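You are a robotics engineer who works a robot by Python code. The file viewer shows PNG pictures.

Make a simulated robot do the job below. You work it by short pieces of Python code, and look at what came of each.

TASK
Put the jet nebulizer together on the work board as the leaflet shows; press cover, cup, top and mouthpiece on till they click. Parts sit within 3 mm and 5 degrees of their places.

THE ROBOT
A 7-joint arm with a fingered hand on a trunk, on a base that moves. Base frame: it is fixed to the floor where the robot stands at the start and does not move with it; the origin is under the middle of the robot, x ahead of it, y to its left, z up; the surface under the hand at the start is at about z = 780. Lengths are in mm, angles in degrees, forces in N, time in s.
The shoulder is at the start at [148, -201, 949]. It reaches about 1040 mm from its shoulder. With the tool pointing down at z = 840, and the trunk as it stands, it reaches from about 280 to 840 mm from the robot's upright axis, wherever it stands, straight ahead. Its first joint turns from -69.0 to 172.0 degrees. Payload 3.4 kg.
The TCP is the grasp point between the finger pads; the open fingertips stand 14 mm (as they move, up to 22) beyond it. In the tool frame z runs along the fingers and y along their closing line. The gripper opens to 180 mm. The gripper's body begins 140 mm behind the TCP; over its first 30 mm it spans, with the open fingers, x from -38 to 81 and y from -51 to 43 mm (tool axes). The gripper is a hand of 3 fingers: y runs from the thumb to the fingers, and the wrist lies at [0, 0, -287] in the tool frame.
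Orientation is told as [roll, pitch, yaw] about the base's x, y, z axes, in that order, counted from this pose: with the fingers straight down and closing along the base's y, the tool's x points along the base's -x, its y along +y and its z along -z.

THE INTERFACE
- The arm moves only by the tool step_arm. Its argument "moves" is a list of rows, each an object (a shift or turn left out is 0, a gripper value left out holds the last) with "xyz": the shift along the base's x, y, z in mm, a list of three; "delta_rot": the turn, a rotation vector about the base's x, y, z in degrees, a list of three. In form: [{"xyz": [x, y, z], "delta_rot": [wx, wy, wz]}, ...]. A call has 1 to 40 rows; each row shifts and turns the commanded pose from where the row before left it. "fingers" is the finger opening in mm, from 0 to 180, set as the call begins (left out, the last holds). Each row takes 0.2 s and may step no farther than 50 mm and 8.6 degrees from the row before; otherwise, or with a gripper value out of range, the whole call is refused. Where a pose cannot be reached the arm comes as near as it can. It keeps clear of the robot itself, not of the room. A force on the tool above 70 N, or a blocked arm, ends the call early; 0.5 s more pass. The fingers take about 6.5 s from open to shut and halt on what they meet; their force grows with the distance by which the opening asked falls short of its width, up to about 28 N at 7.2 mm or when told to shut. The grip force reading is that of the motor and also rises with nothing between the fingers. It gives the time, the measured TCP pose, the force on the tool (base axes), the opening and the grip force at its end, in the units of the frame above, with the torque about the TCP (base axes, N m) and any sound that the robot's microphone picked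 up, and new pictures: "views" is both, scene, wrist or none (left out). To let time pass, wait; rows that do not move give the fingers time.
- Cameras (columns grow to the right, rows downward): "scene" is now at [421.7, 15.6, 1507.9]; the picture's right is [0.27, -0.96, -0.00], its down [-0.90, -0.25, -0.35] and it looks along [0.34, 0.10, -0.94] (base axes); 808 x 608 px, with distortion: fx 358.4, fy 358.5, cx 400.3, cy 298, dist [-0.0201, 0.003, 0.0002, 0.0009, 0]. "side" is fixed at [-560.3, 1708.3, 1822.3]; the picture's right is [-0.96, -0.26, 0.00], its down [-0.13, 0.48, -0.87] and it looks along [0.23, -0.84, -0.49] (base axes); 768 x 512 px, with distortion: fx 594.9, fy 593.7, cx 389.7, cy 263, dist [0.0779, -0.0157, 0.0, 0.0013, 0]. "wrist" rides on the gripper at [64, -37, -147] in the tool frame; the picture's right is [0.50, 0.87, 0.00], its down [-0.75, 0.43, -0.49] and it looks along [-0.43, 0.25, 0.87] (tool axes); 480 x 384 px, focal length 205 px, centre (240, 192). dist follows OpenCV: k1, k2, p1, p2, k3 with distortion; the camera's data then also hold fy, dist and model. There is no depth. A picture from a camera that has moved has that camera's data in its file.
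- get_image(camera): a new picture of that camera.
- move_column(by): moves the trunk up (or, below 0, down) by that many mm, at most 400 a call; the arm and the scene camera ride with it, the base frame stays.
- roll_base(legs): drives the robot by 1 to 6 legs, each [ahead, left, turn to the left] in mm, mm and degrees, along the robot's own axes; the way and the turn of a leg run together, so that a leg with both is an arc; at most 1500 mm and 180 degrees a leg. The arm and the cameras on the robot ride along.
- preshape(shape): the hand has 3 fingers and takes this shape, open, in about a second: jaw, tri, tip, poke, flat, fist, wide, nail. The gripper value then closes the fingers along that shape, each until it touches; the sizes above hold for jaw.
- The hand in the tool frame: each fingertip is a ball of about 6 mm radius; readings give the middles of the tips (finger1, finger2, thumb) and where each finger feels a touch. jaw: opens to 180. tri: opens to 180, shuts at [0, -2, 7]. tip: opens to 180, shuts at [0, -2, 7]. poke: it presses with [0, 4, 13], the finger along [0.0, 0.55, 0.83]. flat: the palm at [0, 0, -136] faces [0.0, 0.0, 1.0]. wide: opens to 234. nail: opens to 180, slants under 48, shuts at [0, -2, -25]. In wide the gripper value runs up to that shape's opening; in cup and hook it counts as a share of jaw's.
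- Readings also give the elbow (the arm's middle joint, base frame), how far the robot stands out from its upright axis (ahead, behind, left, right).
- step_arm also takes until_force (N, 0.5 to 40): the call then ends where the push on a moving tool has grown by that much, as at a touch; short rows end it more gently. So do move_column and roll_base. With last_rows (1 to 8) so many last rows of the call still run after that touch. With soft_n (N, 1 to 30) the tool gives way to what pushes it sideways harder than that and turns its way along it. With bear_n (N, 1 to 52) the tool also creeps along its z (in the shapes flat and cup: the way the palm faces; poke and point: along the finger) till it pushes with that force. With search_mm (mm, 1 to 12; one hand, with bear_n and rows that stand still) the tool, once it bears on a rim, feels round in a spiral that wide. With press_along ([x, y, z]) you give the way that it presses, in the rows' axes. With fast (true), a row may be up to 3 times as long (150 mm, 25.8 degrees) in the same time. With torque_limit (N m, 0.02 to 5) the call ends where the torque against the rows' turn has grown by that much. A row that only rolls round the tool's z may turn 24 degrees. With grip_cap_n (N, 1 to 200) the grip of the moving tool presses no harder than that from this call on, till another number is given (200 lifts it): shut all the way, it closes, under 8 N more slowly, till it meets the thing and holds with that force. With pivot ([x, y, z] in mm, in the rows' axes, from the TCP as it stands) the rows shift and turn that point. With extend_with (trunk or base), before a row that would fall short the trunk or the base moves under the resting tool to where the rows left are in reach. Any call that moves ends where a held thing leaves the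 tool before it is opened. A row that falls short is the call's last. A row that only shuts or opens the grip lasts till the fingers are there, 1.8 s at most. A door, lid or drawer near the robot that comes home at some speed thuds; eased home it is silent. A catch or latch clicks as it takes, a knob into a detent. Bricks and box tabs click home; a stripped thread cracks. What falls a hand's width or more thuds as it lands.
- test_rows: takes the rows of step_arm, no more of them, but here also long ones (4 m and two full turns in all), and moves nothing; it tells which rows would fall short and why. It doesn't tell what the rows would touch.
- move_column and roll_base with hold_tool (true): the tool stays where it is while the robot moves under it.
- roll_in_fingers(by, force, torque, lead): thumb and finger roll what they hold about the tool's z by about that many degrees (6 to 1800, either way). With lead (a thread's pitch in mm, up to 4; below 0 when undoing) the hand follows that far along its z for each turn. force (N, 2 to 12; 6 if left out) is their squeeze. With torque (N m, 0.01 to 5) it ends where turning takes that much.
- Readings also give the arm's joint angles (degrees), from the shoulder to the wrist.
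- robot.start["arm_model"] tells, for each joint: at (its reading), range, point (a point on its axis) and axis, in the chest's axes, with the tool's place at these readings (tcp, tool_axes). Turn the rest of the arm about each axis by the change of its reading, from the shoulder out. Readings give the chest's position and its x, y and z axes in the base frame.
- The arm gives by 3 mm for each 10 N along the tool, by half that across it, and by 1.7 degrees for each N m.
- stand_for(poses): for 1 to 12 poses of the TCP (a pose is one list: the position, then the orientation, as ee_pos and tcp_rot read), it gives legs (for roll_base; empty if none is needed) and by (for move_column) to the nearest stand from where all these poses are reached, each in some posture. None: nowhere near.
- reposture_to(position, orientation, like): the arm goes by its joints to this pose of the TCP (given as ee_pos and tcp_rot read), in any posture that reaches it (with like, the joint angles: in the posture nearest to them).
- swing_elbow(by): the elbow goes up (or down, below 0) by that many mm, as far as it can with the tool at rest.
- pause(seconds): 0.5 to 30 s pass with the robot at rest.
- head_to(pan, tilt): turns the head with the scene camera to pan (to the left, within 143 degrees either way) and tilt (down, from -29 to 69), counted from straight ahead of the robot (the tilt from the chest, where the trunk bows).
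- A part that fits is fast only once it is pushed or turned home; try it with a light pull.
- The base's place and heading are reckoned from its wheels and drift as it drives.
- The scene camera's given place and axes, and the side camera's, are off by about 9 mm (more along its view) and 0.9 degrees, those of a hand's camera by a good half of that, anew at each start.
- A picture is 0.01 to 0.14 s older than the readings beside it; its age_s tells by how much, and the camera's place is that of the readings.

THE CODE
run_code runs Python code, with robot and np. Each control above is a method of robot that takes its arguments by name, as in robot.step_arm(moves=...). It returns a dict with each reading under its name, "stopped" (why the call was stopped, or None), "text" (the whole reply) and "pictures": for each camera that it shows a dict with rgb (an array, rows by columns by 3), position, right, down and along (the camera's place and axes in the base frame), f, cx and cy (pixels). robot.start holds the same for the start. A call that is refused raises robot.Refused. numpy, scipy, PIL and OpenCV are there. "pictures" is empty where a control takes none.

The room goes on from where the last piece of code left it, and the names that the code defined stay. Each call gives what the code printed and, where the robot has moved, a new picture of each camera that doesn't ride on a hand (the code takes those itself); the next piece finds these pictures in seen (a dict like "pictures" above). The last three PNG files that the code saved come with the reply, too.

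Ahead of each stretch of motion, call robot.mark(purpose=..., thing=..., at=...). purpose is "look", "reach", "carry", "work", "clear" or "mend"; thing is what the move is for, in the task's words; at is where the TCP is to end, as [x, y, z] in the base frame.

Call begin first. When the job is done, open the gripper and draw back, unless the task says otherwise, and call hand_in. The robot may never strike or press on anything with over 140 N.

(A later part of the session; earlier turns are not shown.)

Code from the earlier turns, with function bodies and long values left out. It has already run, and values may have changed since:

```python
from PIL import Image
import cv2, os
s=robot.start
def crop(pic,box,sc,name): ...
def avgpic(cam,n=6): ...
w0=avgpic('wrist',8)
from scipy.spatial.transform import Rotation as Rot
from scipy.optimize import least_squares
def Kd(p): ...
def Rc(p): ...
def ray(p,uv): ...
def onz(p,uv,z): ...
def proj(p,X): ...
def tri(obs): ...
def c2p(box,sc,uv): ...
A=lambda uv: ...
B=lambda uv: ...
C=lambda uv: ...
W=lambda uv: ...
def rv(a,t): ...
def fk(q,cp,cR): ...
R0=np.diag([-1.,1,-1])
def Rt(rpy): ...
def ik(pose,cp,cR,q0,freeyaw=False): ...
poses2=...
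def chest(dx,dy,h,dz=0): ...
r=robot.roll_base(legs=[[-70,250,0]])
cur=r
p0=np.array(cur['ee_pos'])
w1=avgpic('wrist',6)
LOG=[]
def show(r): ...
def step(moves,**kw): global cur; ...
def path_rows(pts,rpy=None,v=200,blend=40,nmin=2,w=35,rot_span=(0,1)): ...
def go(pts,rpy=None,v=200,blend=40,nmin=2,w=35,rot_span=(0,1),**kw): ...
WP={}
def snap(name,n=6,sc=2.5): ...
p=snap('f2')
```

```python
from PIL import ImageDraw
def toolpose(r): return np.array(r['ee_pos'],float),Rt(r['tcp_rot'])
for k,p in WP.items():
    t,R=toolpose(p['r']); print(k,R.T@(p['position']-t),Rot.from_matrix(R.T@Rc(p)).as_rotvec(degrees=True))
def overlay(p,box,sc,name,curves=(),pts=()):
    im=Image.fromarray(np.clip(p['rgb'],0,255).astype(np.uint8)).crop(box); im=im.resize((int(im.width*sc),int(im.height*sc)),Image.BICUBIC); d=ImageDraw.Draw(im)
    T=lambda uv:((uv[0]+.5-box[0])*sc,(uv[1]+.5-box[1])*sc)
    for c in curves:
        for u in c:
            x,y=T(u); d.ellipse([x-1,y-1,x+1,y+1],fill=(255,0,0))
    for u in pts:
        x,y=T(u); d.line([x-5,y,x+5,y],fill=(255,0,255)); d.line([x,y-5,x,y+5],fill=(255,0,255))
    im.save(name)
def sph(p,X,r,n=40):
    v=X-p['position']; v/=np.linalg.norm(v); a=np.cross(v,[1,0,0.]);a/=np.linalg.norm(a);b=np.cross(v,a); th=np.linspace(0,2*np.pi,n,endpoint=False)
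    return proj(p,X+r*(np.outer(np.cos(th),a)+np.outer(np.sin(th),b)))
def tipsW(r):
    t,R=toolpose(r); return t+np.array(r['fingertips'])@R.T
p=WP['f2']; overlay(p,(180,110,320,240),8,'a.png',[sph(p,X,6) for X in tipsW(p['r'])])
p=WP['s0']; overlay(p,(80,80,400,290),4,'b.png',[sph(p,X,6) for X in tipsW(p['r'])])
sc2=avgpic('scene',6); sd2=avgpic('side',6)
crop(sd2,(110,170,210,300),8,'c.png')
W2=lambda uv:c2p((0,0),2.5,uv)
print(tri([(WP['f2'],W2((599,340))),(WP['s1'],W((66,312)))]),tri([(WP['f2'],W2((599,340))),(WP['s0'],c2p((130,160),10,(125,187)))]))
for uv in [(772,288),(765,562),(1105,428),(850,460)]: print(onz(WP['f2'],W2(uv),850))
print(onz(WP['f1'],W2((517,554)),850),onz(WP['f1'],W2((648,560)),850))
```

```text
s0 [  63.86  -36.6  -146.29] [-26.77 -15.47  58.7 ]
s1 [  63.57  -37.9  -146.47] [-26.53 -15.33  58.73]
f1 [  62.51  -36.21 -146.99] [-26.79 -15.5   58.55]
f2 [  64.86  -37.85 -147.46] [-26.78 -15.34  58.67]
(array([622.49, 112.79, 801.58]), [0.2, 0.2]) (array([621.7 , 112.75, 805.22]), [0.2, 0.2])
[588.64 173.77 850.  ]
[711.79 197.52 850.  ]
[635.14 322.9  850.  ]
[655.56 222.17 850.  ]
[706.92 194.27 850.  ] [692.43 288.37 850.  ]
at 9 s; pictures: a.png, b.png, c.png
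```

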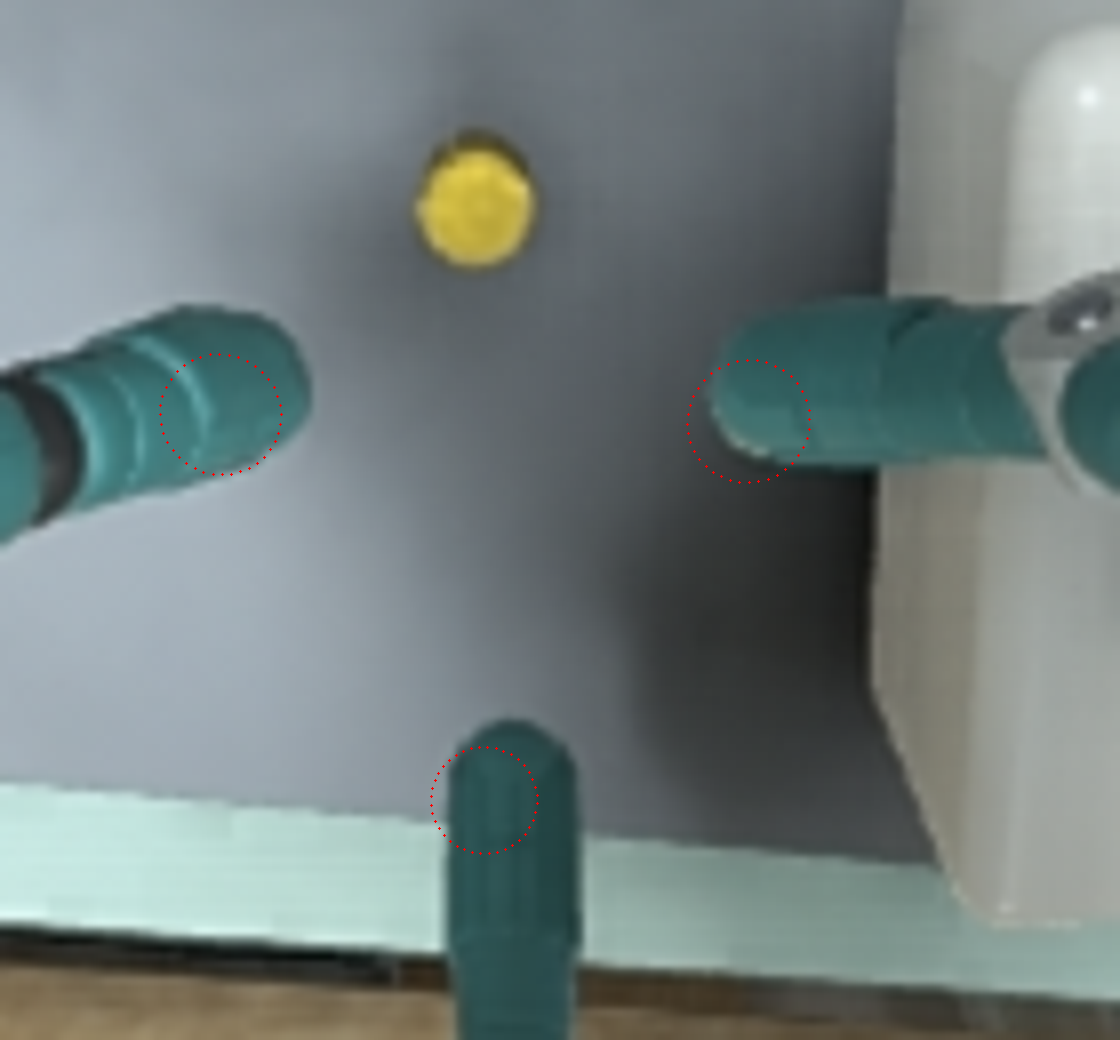

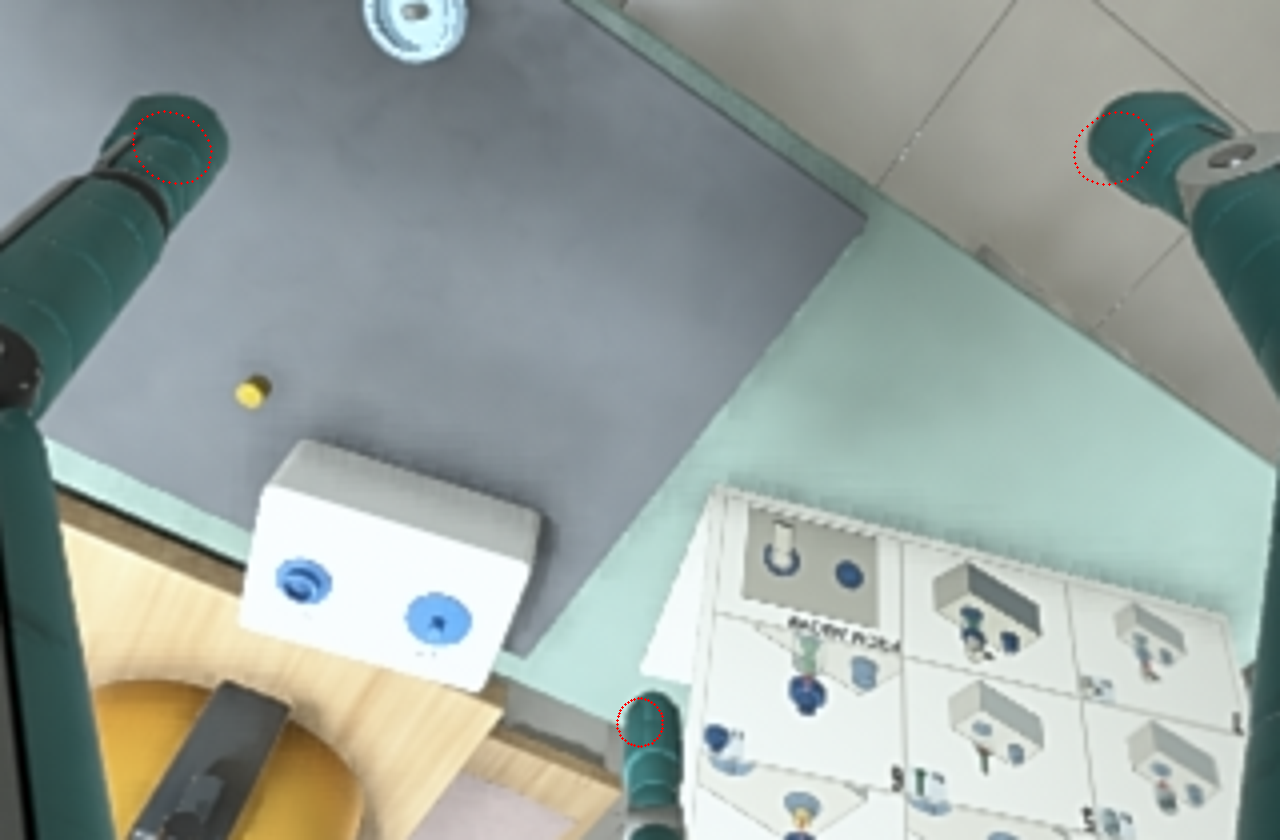

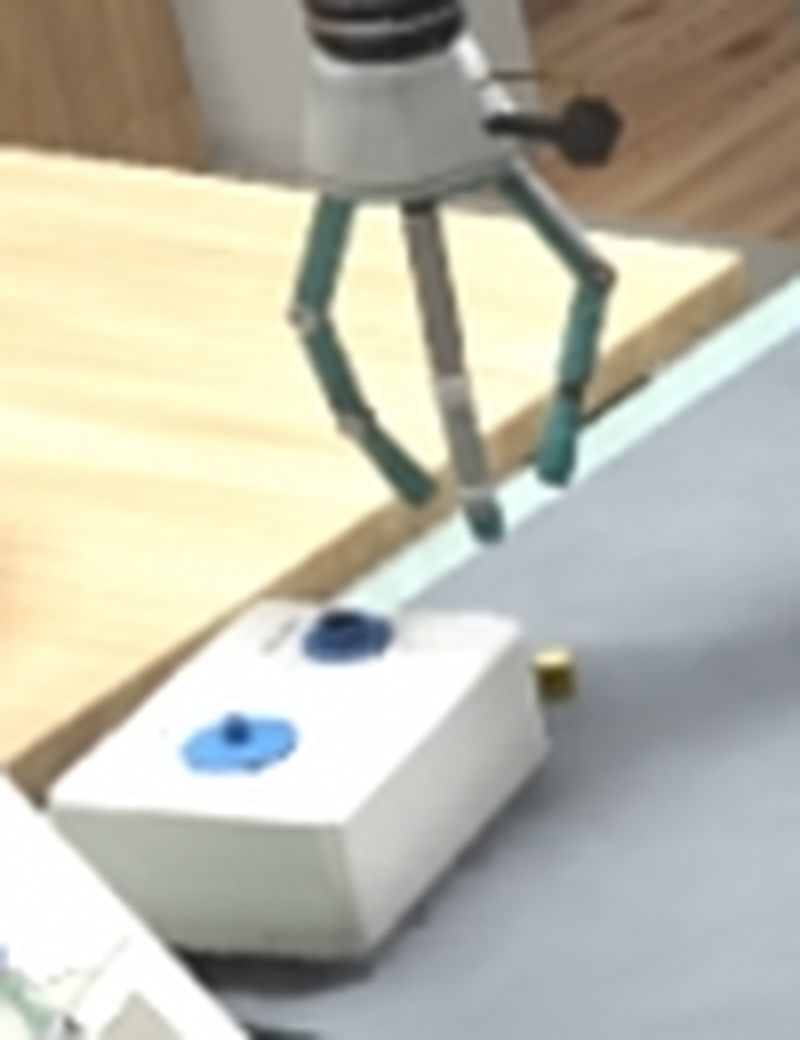

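```python
MT=np.array([63.9,-36.9,-146.8]); MR=Rot.from_rotvec([-26.72,-15.42,58.67],degrees=True).as_matrix()
print(MR.T)
def ptool(p):
    R=Rc(p)@MR.T; return p['position']-R@MT,R
for k,p in WP.items():
    t,R=ptool(p); print(k,t,Rot.from_matrix(R@R0.T).as_euler('xyz',degrees=True),p['r']['ee_pos'],p['r']['tcp_rot'])
for i in range(3):
    q=robot.get_image(camera='wrist'); print(q['pictures']['wrist']['position'],q['taken'])
def gray(p): return cv2.cvtColor(np.clip(p['rgb'],0,255).astype(np.uint8),cv2.COLOR_RGB2GRAY)
crop(WP['s1'],(0,0,480,384),3,'a.png'); crop(WP['s0'],(0,0,480,384),3,'b.png')
```

```text
[[ 0.5   0.87 -0.  ]
 [-0.75  0.43 -0.49]
 [-0.43  0.25  0.87]]
s0 [ 364.42  252.71 1131.77] [ 0.02  0.04 -0.04] [364.2, 252.4, 1132.2] [0.0, 0.1, 0.0]
s1 [ 288.52  499.27 1132.2 ] [-0.01  0.18  0.36] [288.6, 500.6, 1132.8] [0.1, 0.0, 0.4]
f1 [ 542.8   221.56 1000.42] [  0.    -0.02 -17.9 ] [541.0, 221.3, 1000.1] [0.0, 0.1, -18.0]
f2 [635.54 114.75 898.38] [ -0.11   0.13 -26.78] [636.8, 114.9, 897.7] [-0.2, 0.1, -26.8]
[ 562.3  110.7 1045.4] 
[ 562.3  110.7 1045.4] 
[ 562.3  110.7 1045.4]
at 9 s; pictures: a.png, b.png
```

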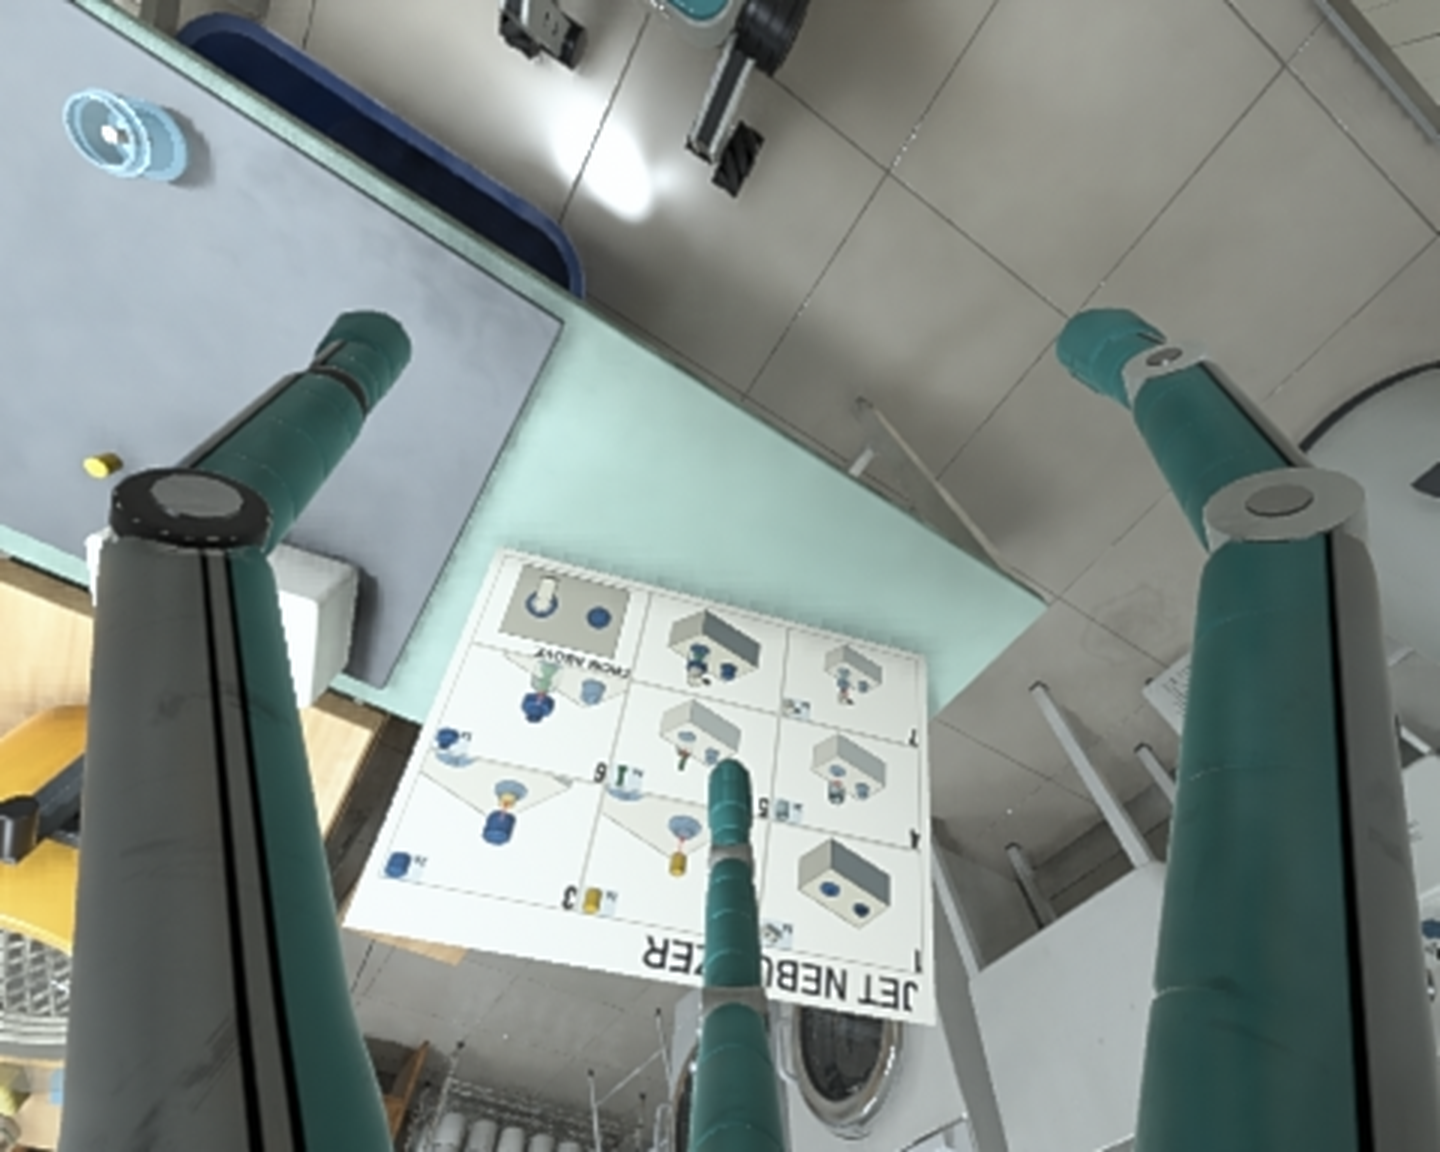

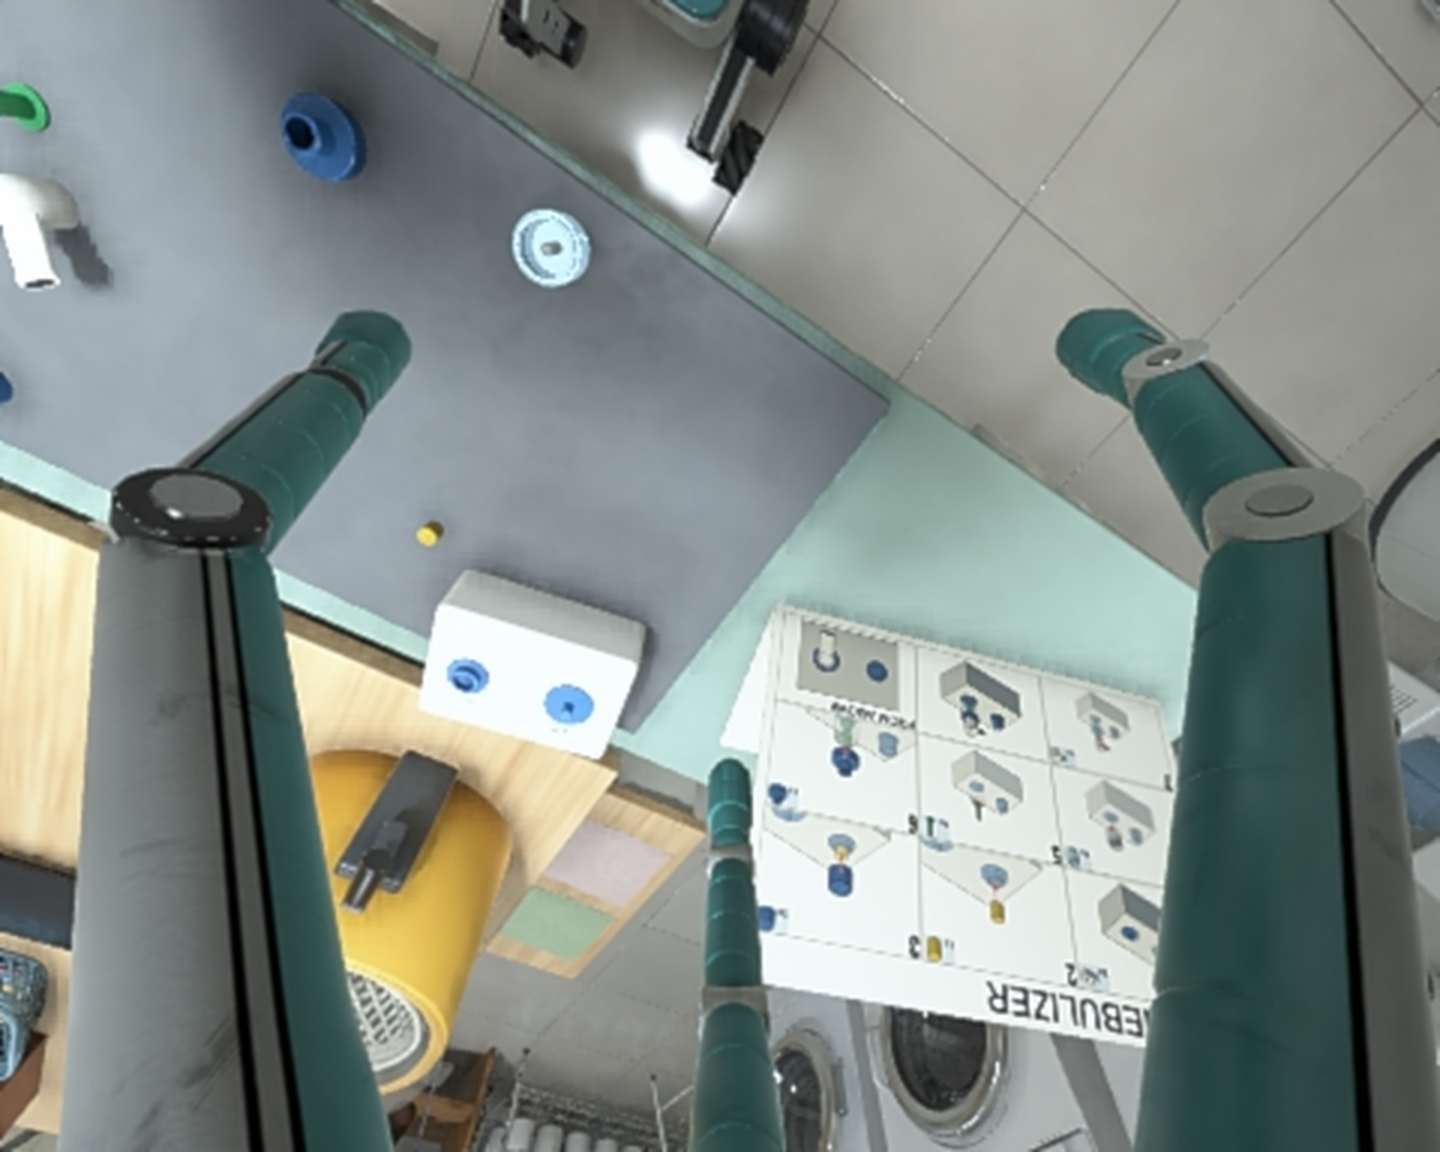

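```python
W3=lambda uv:c2p((0,0),3,uv)
SCL={'s0':W3,'s1':W3,'f1':W2,'f2':W2}
PO={'filter':{'s0':(427.5,536),'s1':(96,467),'f2':(599,340)},
'bNL':{'s0':(889,402),'s1':(564,321)},
'bFL':{'s0':(633,733),'s1':(383,687),'f1':(718,587)},
'dot':{'s0':(876,671),'s1':(598,617),'f1':(1039,415)},
'l3':{'s0':(840,880),'s1':(499,828),'f1':(1145,709)},
'l6':{'s0':(845,761),'s1':(538,707),'f1':(1058,540)},
'wt':{'s0':(615,772),'s1':(387,724),'f1':(703,632)},
't1':{'s0':(1026,208),'s1':(888,171)},'t2':{'s0':(1421,103),'s1':(1283,68)},
'h1':{'f1':(476,662),'f2':(654,708),'s0':(411,752)},'h2':{'f1':(532,669),'f2':(733,711),'s0':(459,768)},
'ring0':{'s0':(468,676),'f1':(517.5,553.5)}}
PO={k:{v:SCL[v](u) for v,u in d.items()} for k,d in PO.items()}
TIPO=[([-0.1,-30.6,8.6],(210.6,157.6),(.5,1)),([26.4,15,6.1],(276.0,159.0),(.5,1)),([-26.3,15.1,6.6],(243.6,206.0),(.3,.6)),([-83.3,47.5,6.8],(243.0,258.3),(.3,.8))]
def camfrom(t,R,m):
    Rm=R@MR@Rot.from_rotvec(m[3:6],degrees=True).as_matrix(); return t+R@(MT+MR@m[:3]),Rm
def pj(c,X):
    x=(np.atleast_2d(X)-c[0])@c[1]; return x[:,:2]/x[:,2:]*205.2+[240,192]
I3=np.eye(3);Z3=np.zeros(3)
c0=camfrom(Z3,I3,np.zeros(6))
for X in ([0.3,-96.3,7.3],[83.5,48.4,6.7]):
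    u=pj(c0,X)[0]; TIPO.append((X,(u[0]+(4.0 if X[0]<1 else 3.5),u[1]-2),(.7,3)))
views=list(SCL); names=list(PO)
TP={v:ptool(WP[v]) for v in views}
X0=[tri([(WP[v],u) for v,u in PO[k].items()])[0] for k in names]
def res(x):
    m=x[:6]; dv=x[6:6+6*len(views)].reshape(-1,6); X=x[6+6*len(views):].reshape(-1,3)
    r=[m/[3,3,4,.4,.4,.4]]
    cams={}
    for v,d in zip(views,dv):
        t,R=TP[v]; cams[v]=camfrom(t+d[:3],Rot.from_rotvec(d[3:],degrees=True).as_matrix()@R,m)
        r.append(d/([6,6,.7,.08,.08,.5] if v=='s0' else [.6,.6,.6,.08,.08,.08]))
    for k,Xk in zip(names,X):
        for v,u in PO[k].items(): r.append((pj(cams[v],Xk)[0]-u)/.5)
        if k in('t1','t2'): r.append([Xk[2]/3])
    c=camfrom(Z3,I3,m)
    for Xt,u,sg in TIPO: r.append((pj(c,Xt)[0]-u)/sg)
    return np.concatenate(r)
sol=least_squares(res,np.r_[np.zeros(6+6*len(views)),np.ravel(X0)],loss='soft_l1')
sd=np.sqrt(np.diag(np.linalg.inv(sol.jac.T@sol.jac)))
M=sol.x[:6].copy(); print(M,sd[:6],sol.cost); print(sol.x[6:30].reshape(-1,6))
for k,X,e in zip(names,sol.x[30:].reshape(-1,3),sd[30:].reshape(-1,3)): print(k,X,e)
print(sol.fun[-12:])
```

```text
[-1.18  1.09 -0.85 -0.31 -0.58  0.02] [0.65 0.99 0.8  0.29 0.19 0.16] 16.51812297998003
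[[-2.84  1.63 -0.06 -0.01 -0.   -0.04]
 [ 0.17  0.17  0.12  0.02 -0.04  0.04]
 [-0.09 -0.27 -0.06 -0.01  0.02 -0.01]
 [-0.05  0.07 -0.03  0.    0.    0.  ]]
filter [622.18 109.56 812.87] [1.44 0.87 3.18]
bNL [340.06 387.57 789.17] [1.55 1.8  3.93]
bFL [751.35 365.06 797.7 ] [4.09 1.99 3.91]
dot [541.13 514.18 827.61] [1.78 1.96 2.21]
l3 [634.62 509.25 983.77] [1.61 1.6  1.84]
l6 [591.82 499.55 903.63] [1.64 1.7  1.95]
wt [829.87 379.65 776.43] [4.87 2.35 4.34]
t1 [ 13.33 663.41   0.37] [4.88 5.98 3.01]
t2 [-418.18 1127.43   -0.19] [6.47 7.53 2.99]
h1 [898.8  163.92 795.74] [7.14 1.48 5.57]
h2 [883.39 218.42 806.93] [5.31 1.73 4.22]
ring0 [698.36 190.46 866.25] [12.23  1.36 14.33]
[-0.15  0.28  1.35 -0.37 -0.86  0.69 -0.67 -0.86  1.08  0.04  0.66 -0.28]
at 9 s; pictures: none, as the robot has not moved
```

```python
robot.mark(purpose='reach',thing='filter',at=[623,110,808])
go([[624,110,848]],[0,0,5],v=80,fingers=36)
p=snap('f3'); print(ptool(p)[0])
crop(p,(190,120,300,230),9,'a.png')
```

```text
t 10.8 pos [624.6, 110.6, 850.0] rot [0.3, 0.1, 4.9] F [-0.7, 0.0, 0.4] T [0.0, -0.02, 0.03] gap 35.6 ff 0.1 stop None
  tips [[20.8, 11.6, 6.4], [-20.7, 11.7, 7.1], [0.3, -24.8, 6.6]] q [137.6, 36.6, -89.8, 98.8, 109.3, -100.0, -30.4]
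   joints allow a turn about the tool's z of: [220.0, -140.0]
[624.96 110.95 850.15]
at 11 s; pictures: scene, side, w_f3.png, a.png
```

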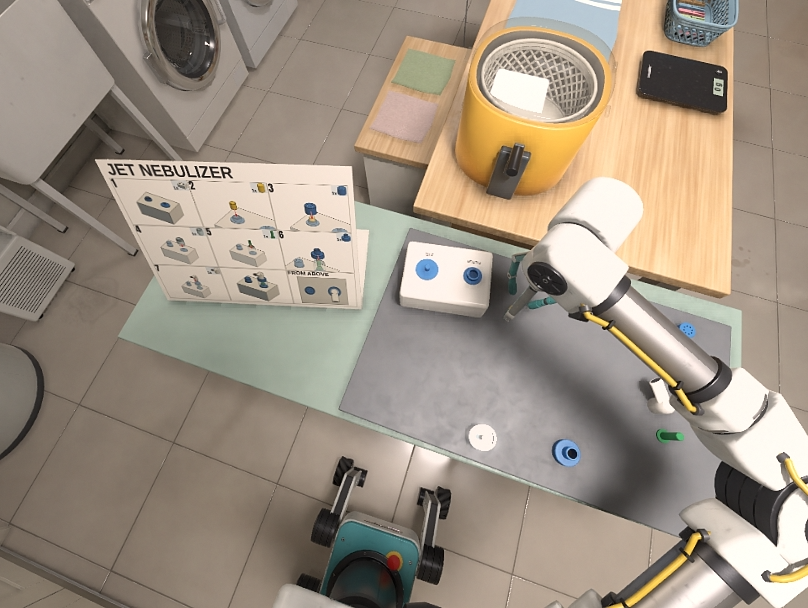

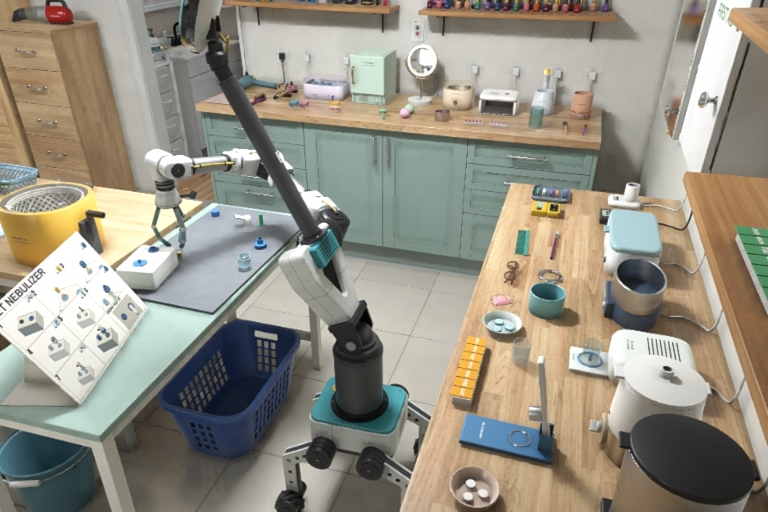

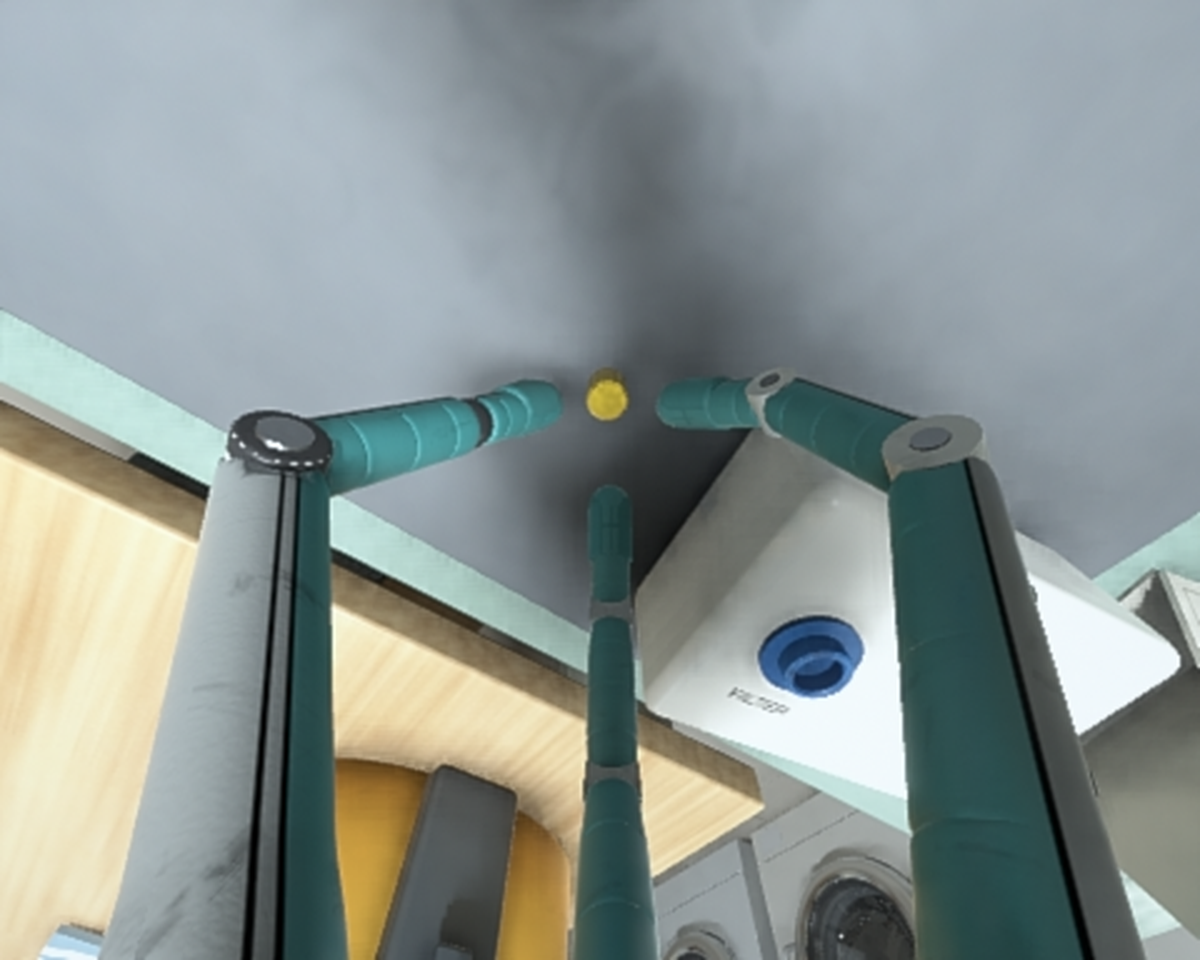

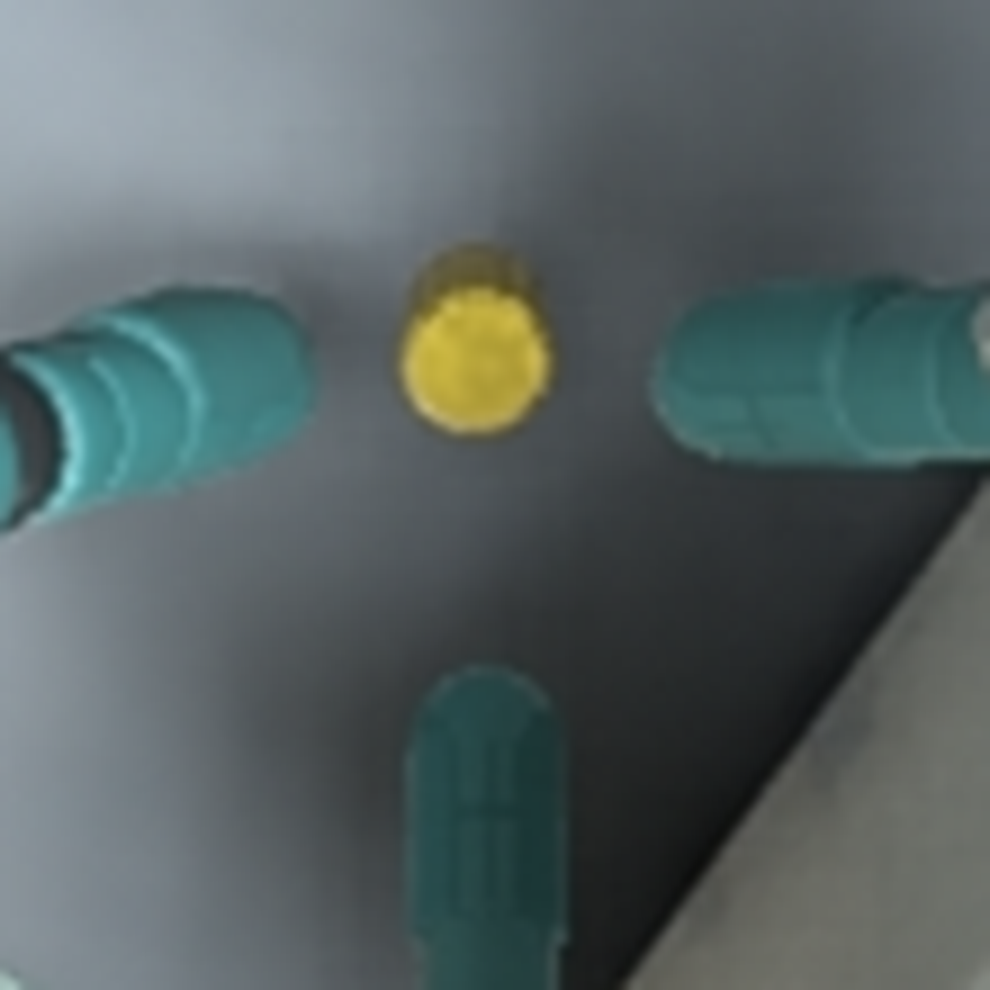

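```python
crop(WP['f3'],(285,235,355,295),14,'a.png'); crop(WP['f2'],(310,140,480,220),8,'b.png')
PO['filter']['f3']=c2p((190,120),9,(476,361)); PO['filter']['f2']=c2p((180,110),8,(476,208))
PO['wt']['f3']=W2((764,803)); PO['h1']['f3']=W2((441,766)); PO['h2']['f3']=W2((516,793))
TIPO+= [([0.3,-24.8,6.6],c2p((190,120),9,(320-69,372)),(.5,1)),([20.8,11.6,6.4],c2p((190,120),9,(651+69,388)),(.5,1)),([-20.7,11.7,7.1],c2p((190,120),9,(486,663+61)),(.3,.6))]
views=['s0','s1','f1','f2','f3']; TP={v:ptool(WP[v]) for v in views}
def runBA():
    global sol,M,names
    names=list(PO); X0=[tri([(WP[v],u) for v,u in PO[k].items()])[0] for k in names]; n=6+6*len(views)
    sol=least_squares(res,np.r_[np.zeros(n),np.ravel(X0)],loss='soft_l1')
    sd=np.sqrt(np.diag(np.linalg.inv(sol.jac.T@sol.jac)))
    M=sol.x[:6].copy(); print(M,sd[:6],sol.cost); print(sol.x[6:n].reshape(-1,6))
    for k,X,e in zip(names,sol.x[n:].reshape(-1,3),sd[n:].reshape(-1,3)): print(k,X,e)
    print(sol.fun[-2*len(TIPO):])
runBA()
```

```text
[-1.3   1.1  -0.76 -0.33 -0.59 -0.02] [0.6  0.9  0.88 0.27 0.18 0.16] 26.274244621704383
[[-2.89  1.6  -0.02 -0.01 -0.01 -0.05]
 [ 0.17  0.05  0.13  0.01 -0.04  0.02]
 [-0.08 -0.16  0.08 -0.    0.01 -0.01]
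 [ 0.22 -0.    0.14  0.   -0.01  0.01]
 [-0.3   0.09 -0.4  -0.02  0.03 -0.  ]]
filter [622.88 109.   812.47] [1.14 0.74 2.74]
bNL [340.32 387.29 789.4 ] [1.46 1.77 3.94]
bFL [751.04 364.86 798.48] [4.   1.97 3.82]
dot [541.14 513.82 828.04] [1.63 1.93 2.18]
l3 [634.44 508.93 984.09] [1.53 1.57 1.81]
l6 [591.74 499.23 904.02] [1.53 1.67 1.92]
wt [808.23 370.3  799.33] [2.62 2.61 2.86]
t1 [ 14.09 662.86   0.38] [4.5  5.89 3.01]
t2 [-417.19 1126.54   -0.19] [5.97 7.42 2.99]
h1 [889.95 164.26 803.33] [4.22 1.38 3.12]
h2 [886.59 218.69 805.07] [3.7  1.64 2.83]
ring0 [698.12 190.49 866.97] [12.18  1.31 14.25]
[ 0.19  0.18  1.78 -0.44 -0.37  0.59 -0.34 -0.92  1.31 -0.02  1.13 -0.3  -0.54  0.84 -0.38 -0.43 -0.52 -0.05]
at 11 s; pictures: a.png, b.png
```

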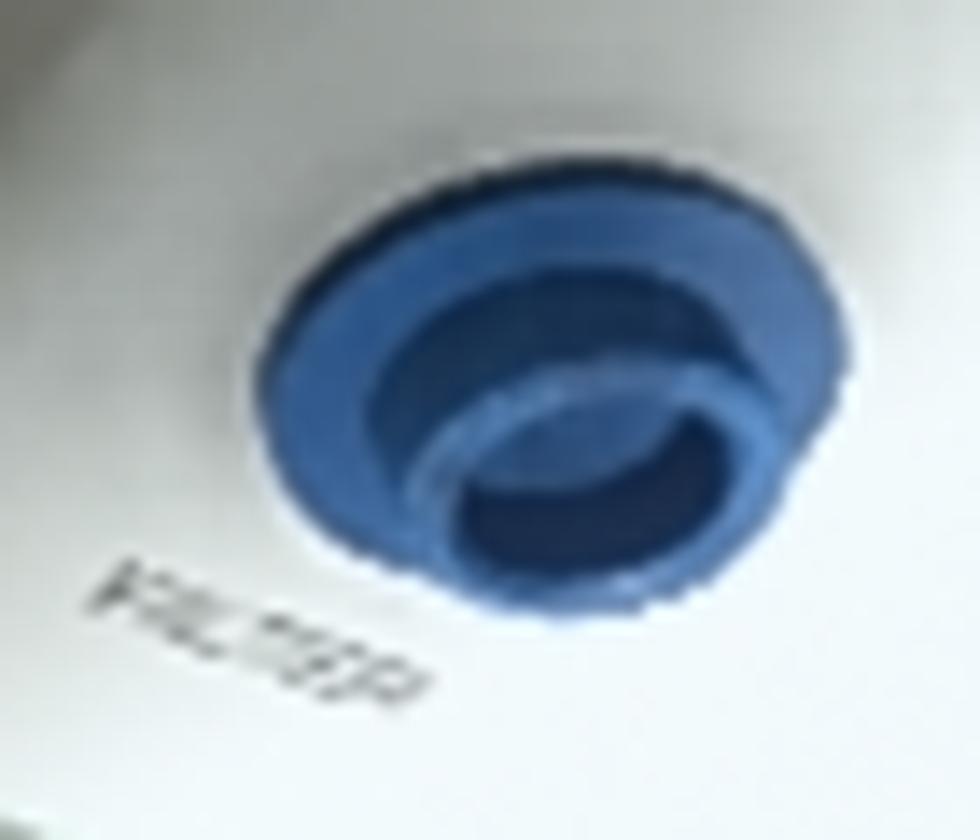

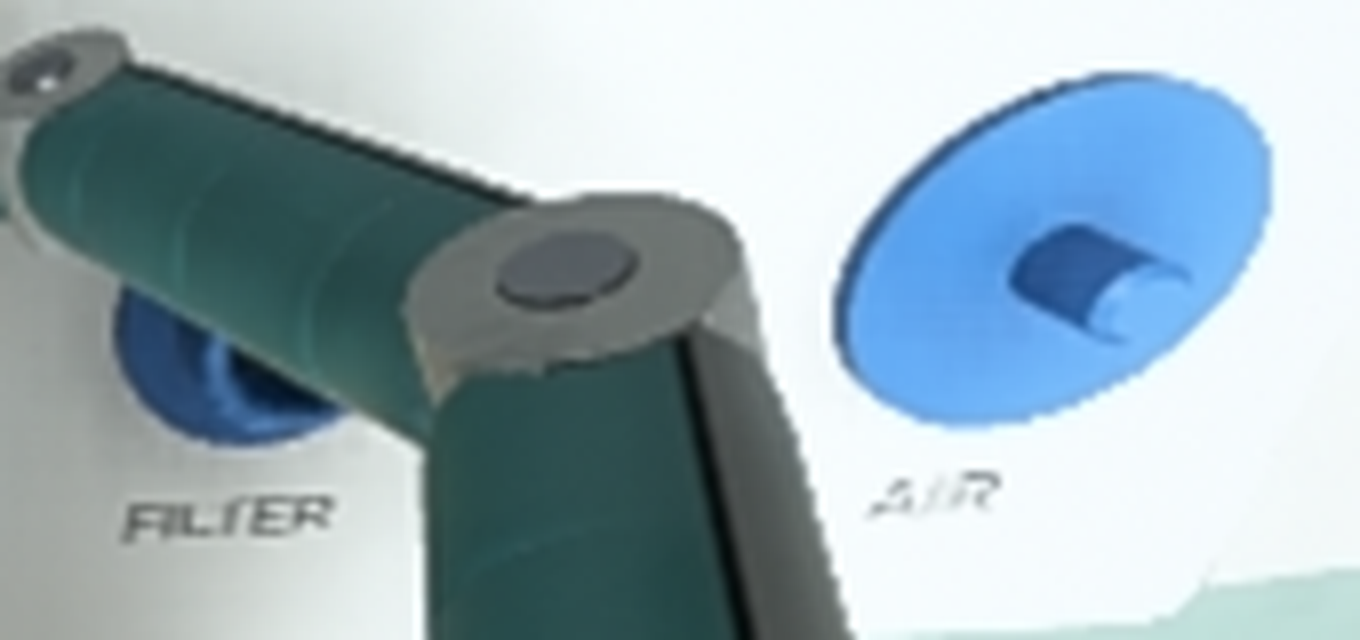

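```python
from scipy.ndimage import map_coordinates, gaussian_filter
del PO['wt']
PO['txtF']={'f2':c2p((310,140),8,(126,542)),'f3':c2p((285,235),14,(90,611))}
PO['txtR']={'f2':c2p((310,140),8,(325,528)),'f3':c2p((285,235),14,(408,706))}
runBA()
def wcam(name,m=None):
    t,R=ptool(WP[name]); return camfrom(t,R,M if m is None else m)
def rect(name,z,xs,ys):
    p=WP[name]; rgb=p['rgb']; g=rgb.mean(2)
    ok=((rgb[...,2]-rgb[...,1])>1)&(np.abs(rgb[...,1]-rgb[...,0])<16)&(g<215)&(g>50)
    ok=cv2.erode(ok.astype(np.uint8),np.ones((9,9)))
    X,Y=np.meshgrid(xs,ys,indexing='ij'); uv=pj(wcam(name),np.c_[X.ravel(),Y.ravel(),np.full(X.size,z)])
    a=map_coordinates(np.log(g+5),uv.T[::-1],order=1).reshape(X.shape); m=map_coordinates(ok.astype(float),uv.T[::-1],order=1).reshape(X.shape)>.99
    h=gaussian_filter(a,1.2)-gaussian_filter(a,3.5); m=cv2.erode(m.astype(np.uint8),np.ones((13,13)))>0
    return h,m
xs=np.arange(420,660,1.);ys=np.arange(-100,160,1.)
for a,b in [('f1','f2'),('f1','f3'),('f2','f3')]:
    out=[]
    for z in np.arange(776,808,2.):
        (h1,m1),(h2,m2)=rect(a,z,xs,ys),rect(b,z,xs,ys); m=m1&m2; out.append(np.corrcoef(h1[m],h2[m])[0,1])
    print(a,b,m.sum(),np.array(out),776+2*np.argmax(out))
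```

```text
[-1.73  0.6  -0.85 -0.48 -0.45  0.06] [0.58 0.91 0.82 0.27 0.18 0.15] 14.746688621950268
[[-3.26  0.92  0.06 -0.01 -0.02 -0.07]
 [ 0.13  0.1   0.08  0.01 -0.02  0.02]
 [-0.06 -0.37 -0.03 -0.02  0.01 -0.02]
 [ 0.07  0.17  0.06 -0.   -0.02  0.02]
 [-0.11  0.05 -0.16  0.    0.03 -0.01]]
filter [623.59 109.47 810.6 ] [1.12 0.73 2.63]
bNL [340.57 388.46 788.24] [1.45 1.76 3.87]
bFL [753.03 366.08 797.12] [4.1  1.97 3.86]
dot [541.75 515.07 827.81] [1.64 1.92 2.19]
l3 [634.98 509.63 984.52] [1.5  1.52 1.83]
l6 [592.33 500.18 904.05] [1.54 1.66 1.94]
t1 [ 14.73 667.03   0.34] [4.56 5.82 3.  ]
t2 [-417.5  1131.87   -0.21] [6.03 7.36 2.99]
h1 [890.4  164.47 803.76] [4.24 1.38 3.12]
h2 [886.81 218.98 805.84] [3.81 1.66 2.82]
ring0 [699.19 190.55 866.08] [12.37  1.33 14.4 ]
txtF [677.03 201.9  869.94] [1.75 1.75 2.35]
txtR [672.44 226.46 870.3 ] [1.96 2.25 2.6 ]
[ 0.2   0.27  1.78 -0.4  -0.33  0.55 -0.31 -1.14  1.06  0.03  0.98 -0.28 -0.52  0.93 -0.37 -0.39 -0.48 -0.07]
f1 f2 28830 [-0.    0.01  0.    0.02  0.03  0.05  0.08  0.09  0.11  0.12  0.11  0.11  0.09  0.07  0.05  0.01] 794
f1 f3 19933 [0.03 0.03 0.03 0.03 0.05 0.08 0.13 0.19 0.24 0.26 0.26 0.23 0.18 0.11 0.07 0.05] 794
f2 f3 19046 [0.17 0.19 0.2  0.21 0.23 0.24 0.25 0.25 0.26 0.26 0.27 0.26 0.26 0.19 0.18 0.16] 796
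at 11 s; pictures: none, as the robot has not moved
```

```python
def now():
    p=robot.get_image(camera='wrist')['pictures']['wrist']; t,R=ptool(p)
    return t,Rot.from_matrix(R@R0.T).as_euler('xyz',degrees=True)
def sync():
    global cur
    t,e=now(); cur=dict(cur); cur['ee_pos']=list(t); cur['tcp_rot']=list(e); return t,e
def go(pts,rpy=None,v=200,blend=40,nmin=2,w=35,rot_span=(0,1),**kw):
    sync(); r=step(path_rows(pts,rpy,v,blend,nmin,w,rot_span),**kw); print('   settled',*sync()); return r
go([[623.6,109.8,813]],[0,0,5],v=50,fingers=28)
p=snap('f4'); crop(p,(190,120,300,230),9,'a.png')
```

```text
t 12.6 pos [623.1, 111.1, 813.2] rot [-0.2, 0.1, 4.8] F [1.0, -0.1, 0.5] T [-0.03, 0.01, -0.02] gap 28.0 ff 0.1 stop None
  tips [[16.6, 10.4, 7.3], [-16.7, 9.9, 6.8], [-0.3, -20.9, 7.0]] q [134.5, 37.8, -90.7, 102.2, 106.3, -97.5, -29.1]
   joints allow a turn about the tool's z of: [220.0, -140.0]
   settled [624.2  110.87 812.94] [-0.17  0.05  4.8 ]
at 13 s; pictures: scene, side, w_f4.png, a.png
```

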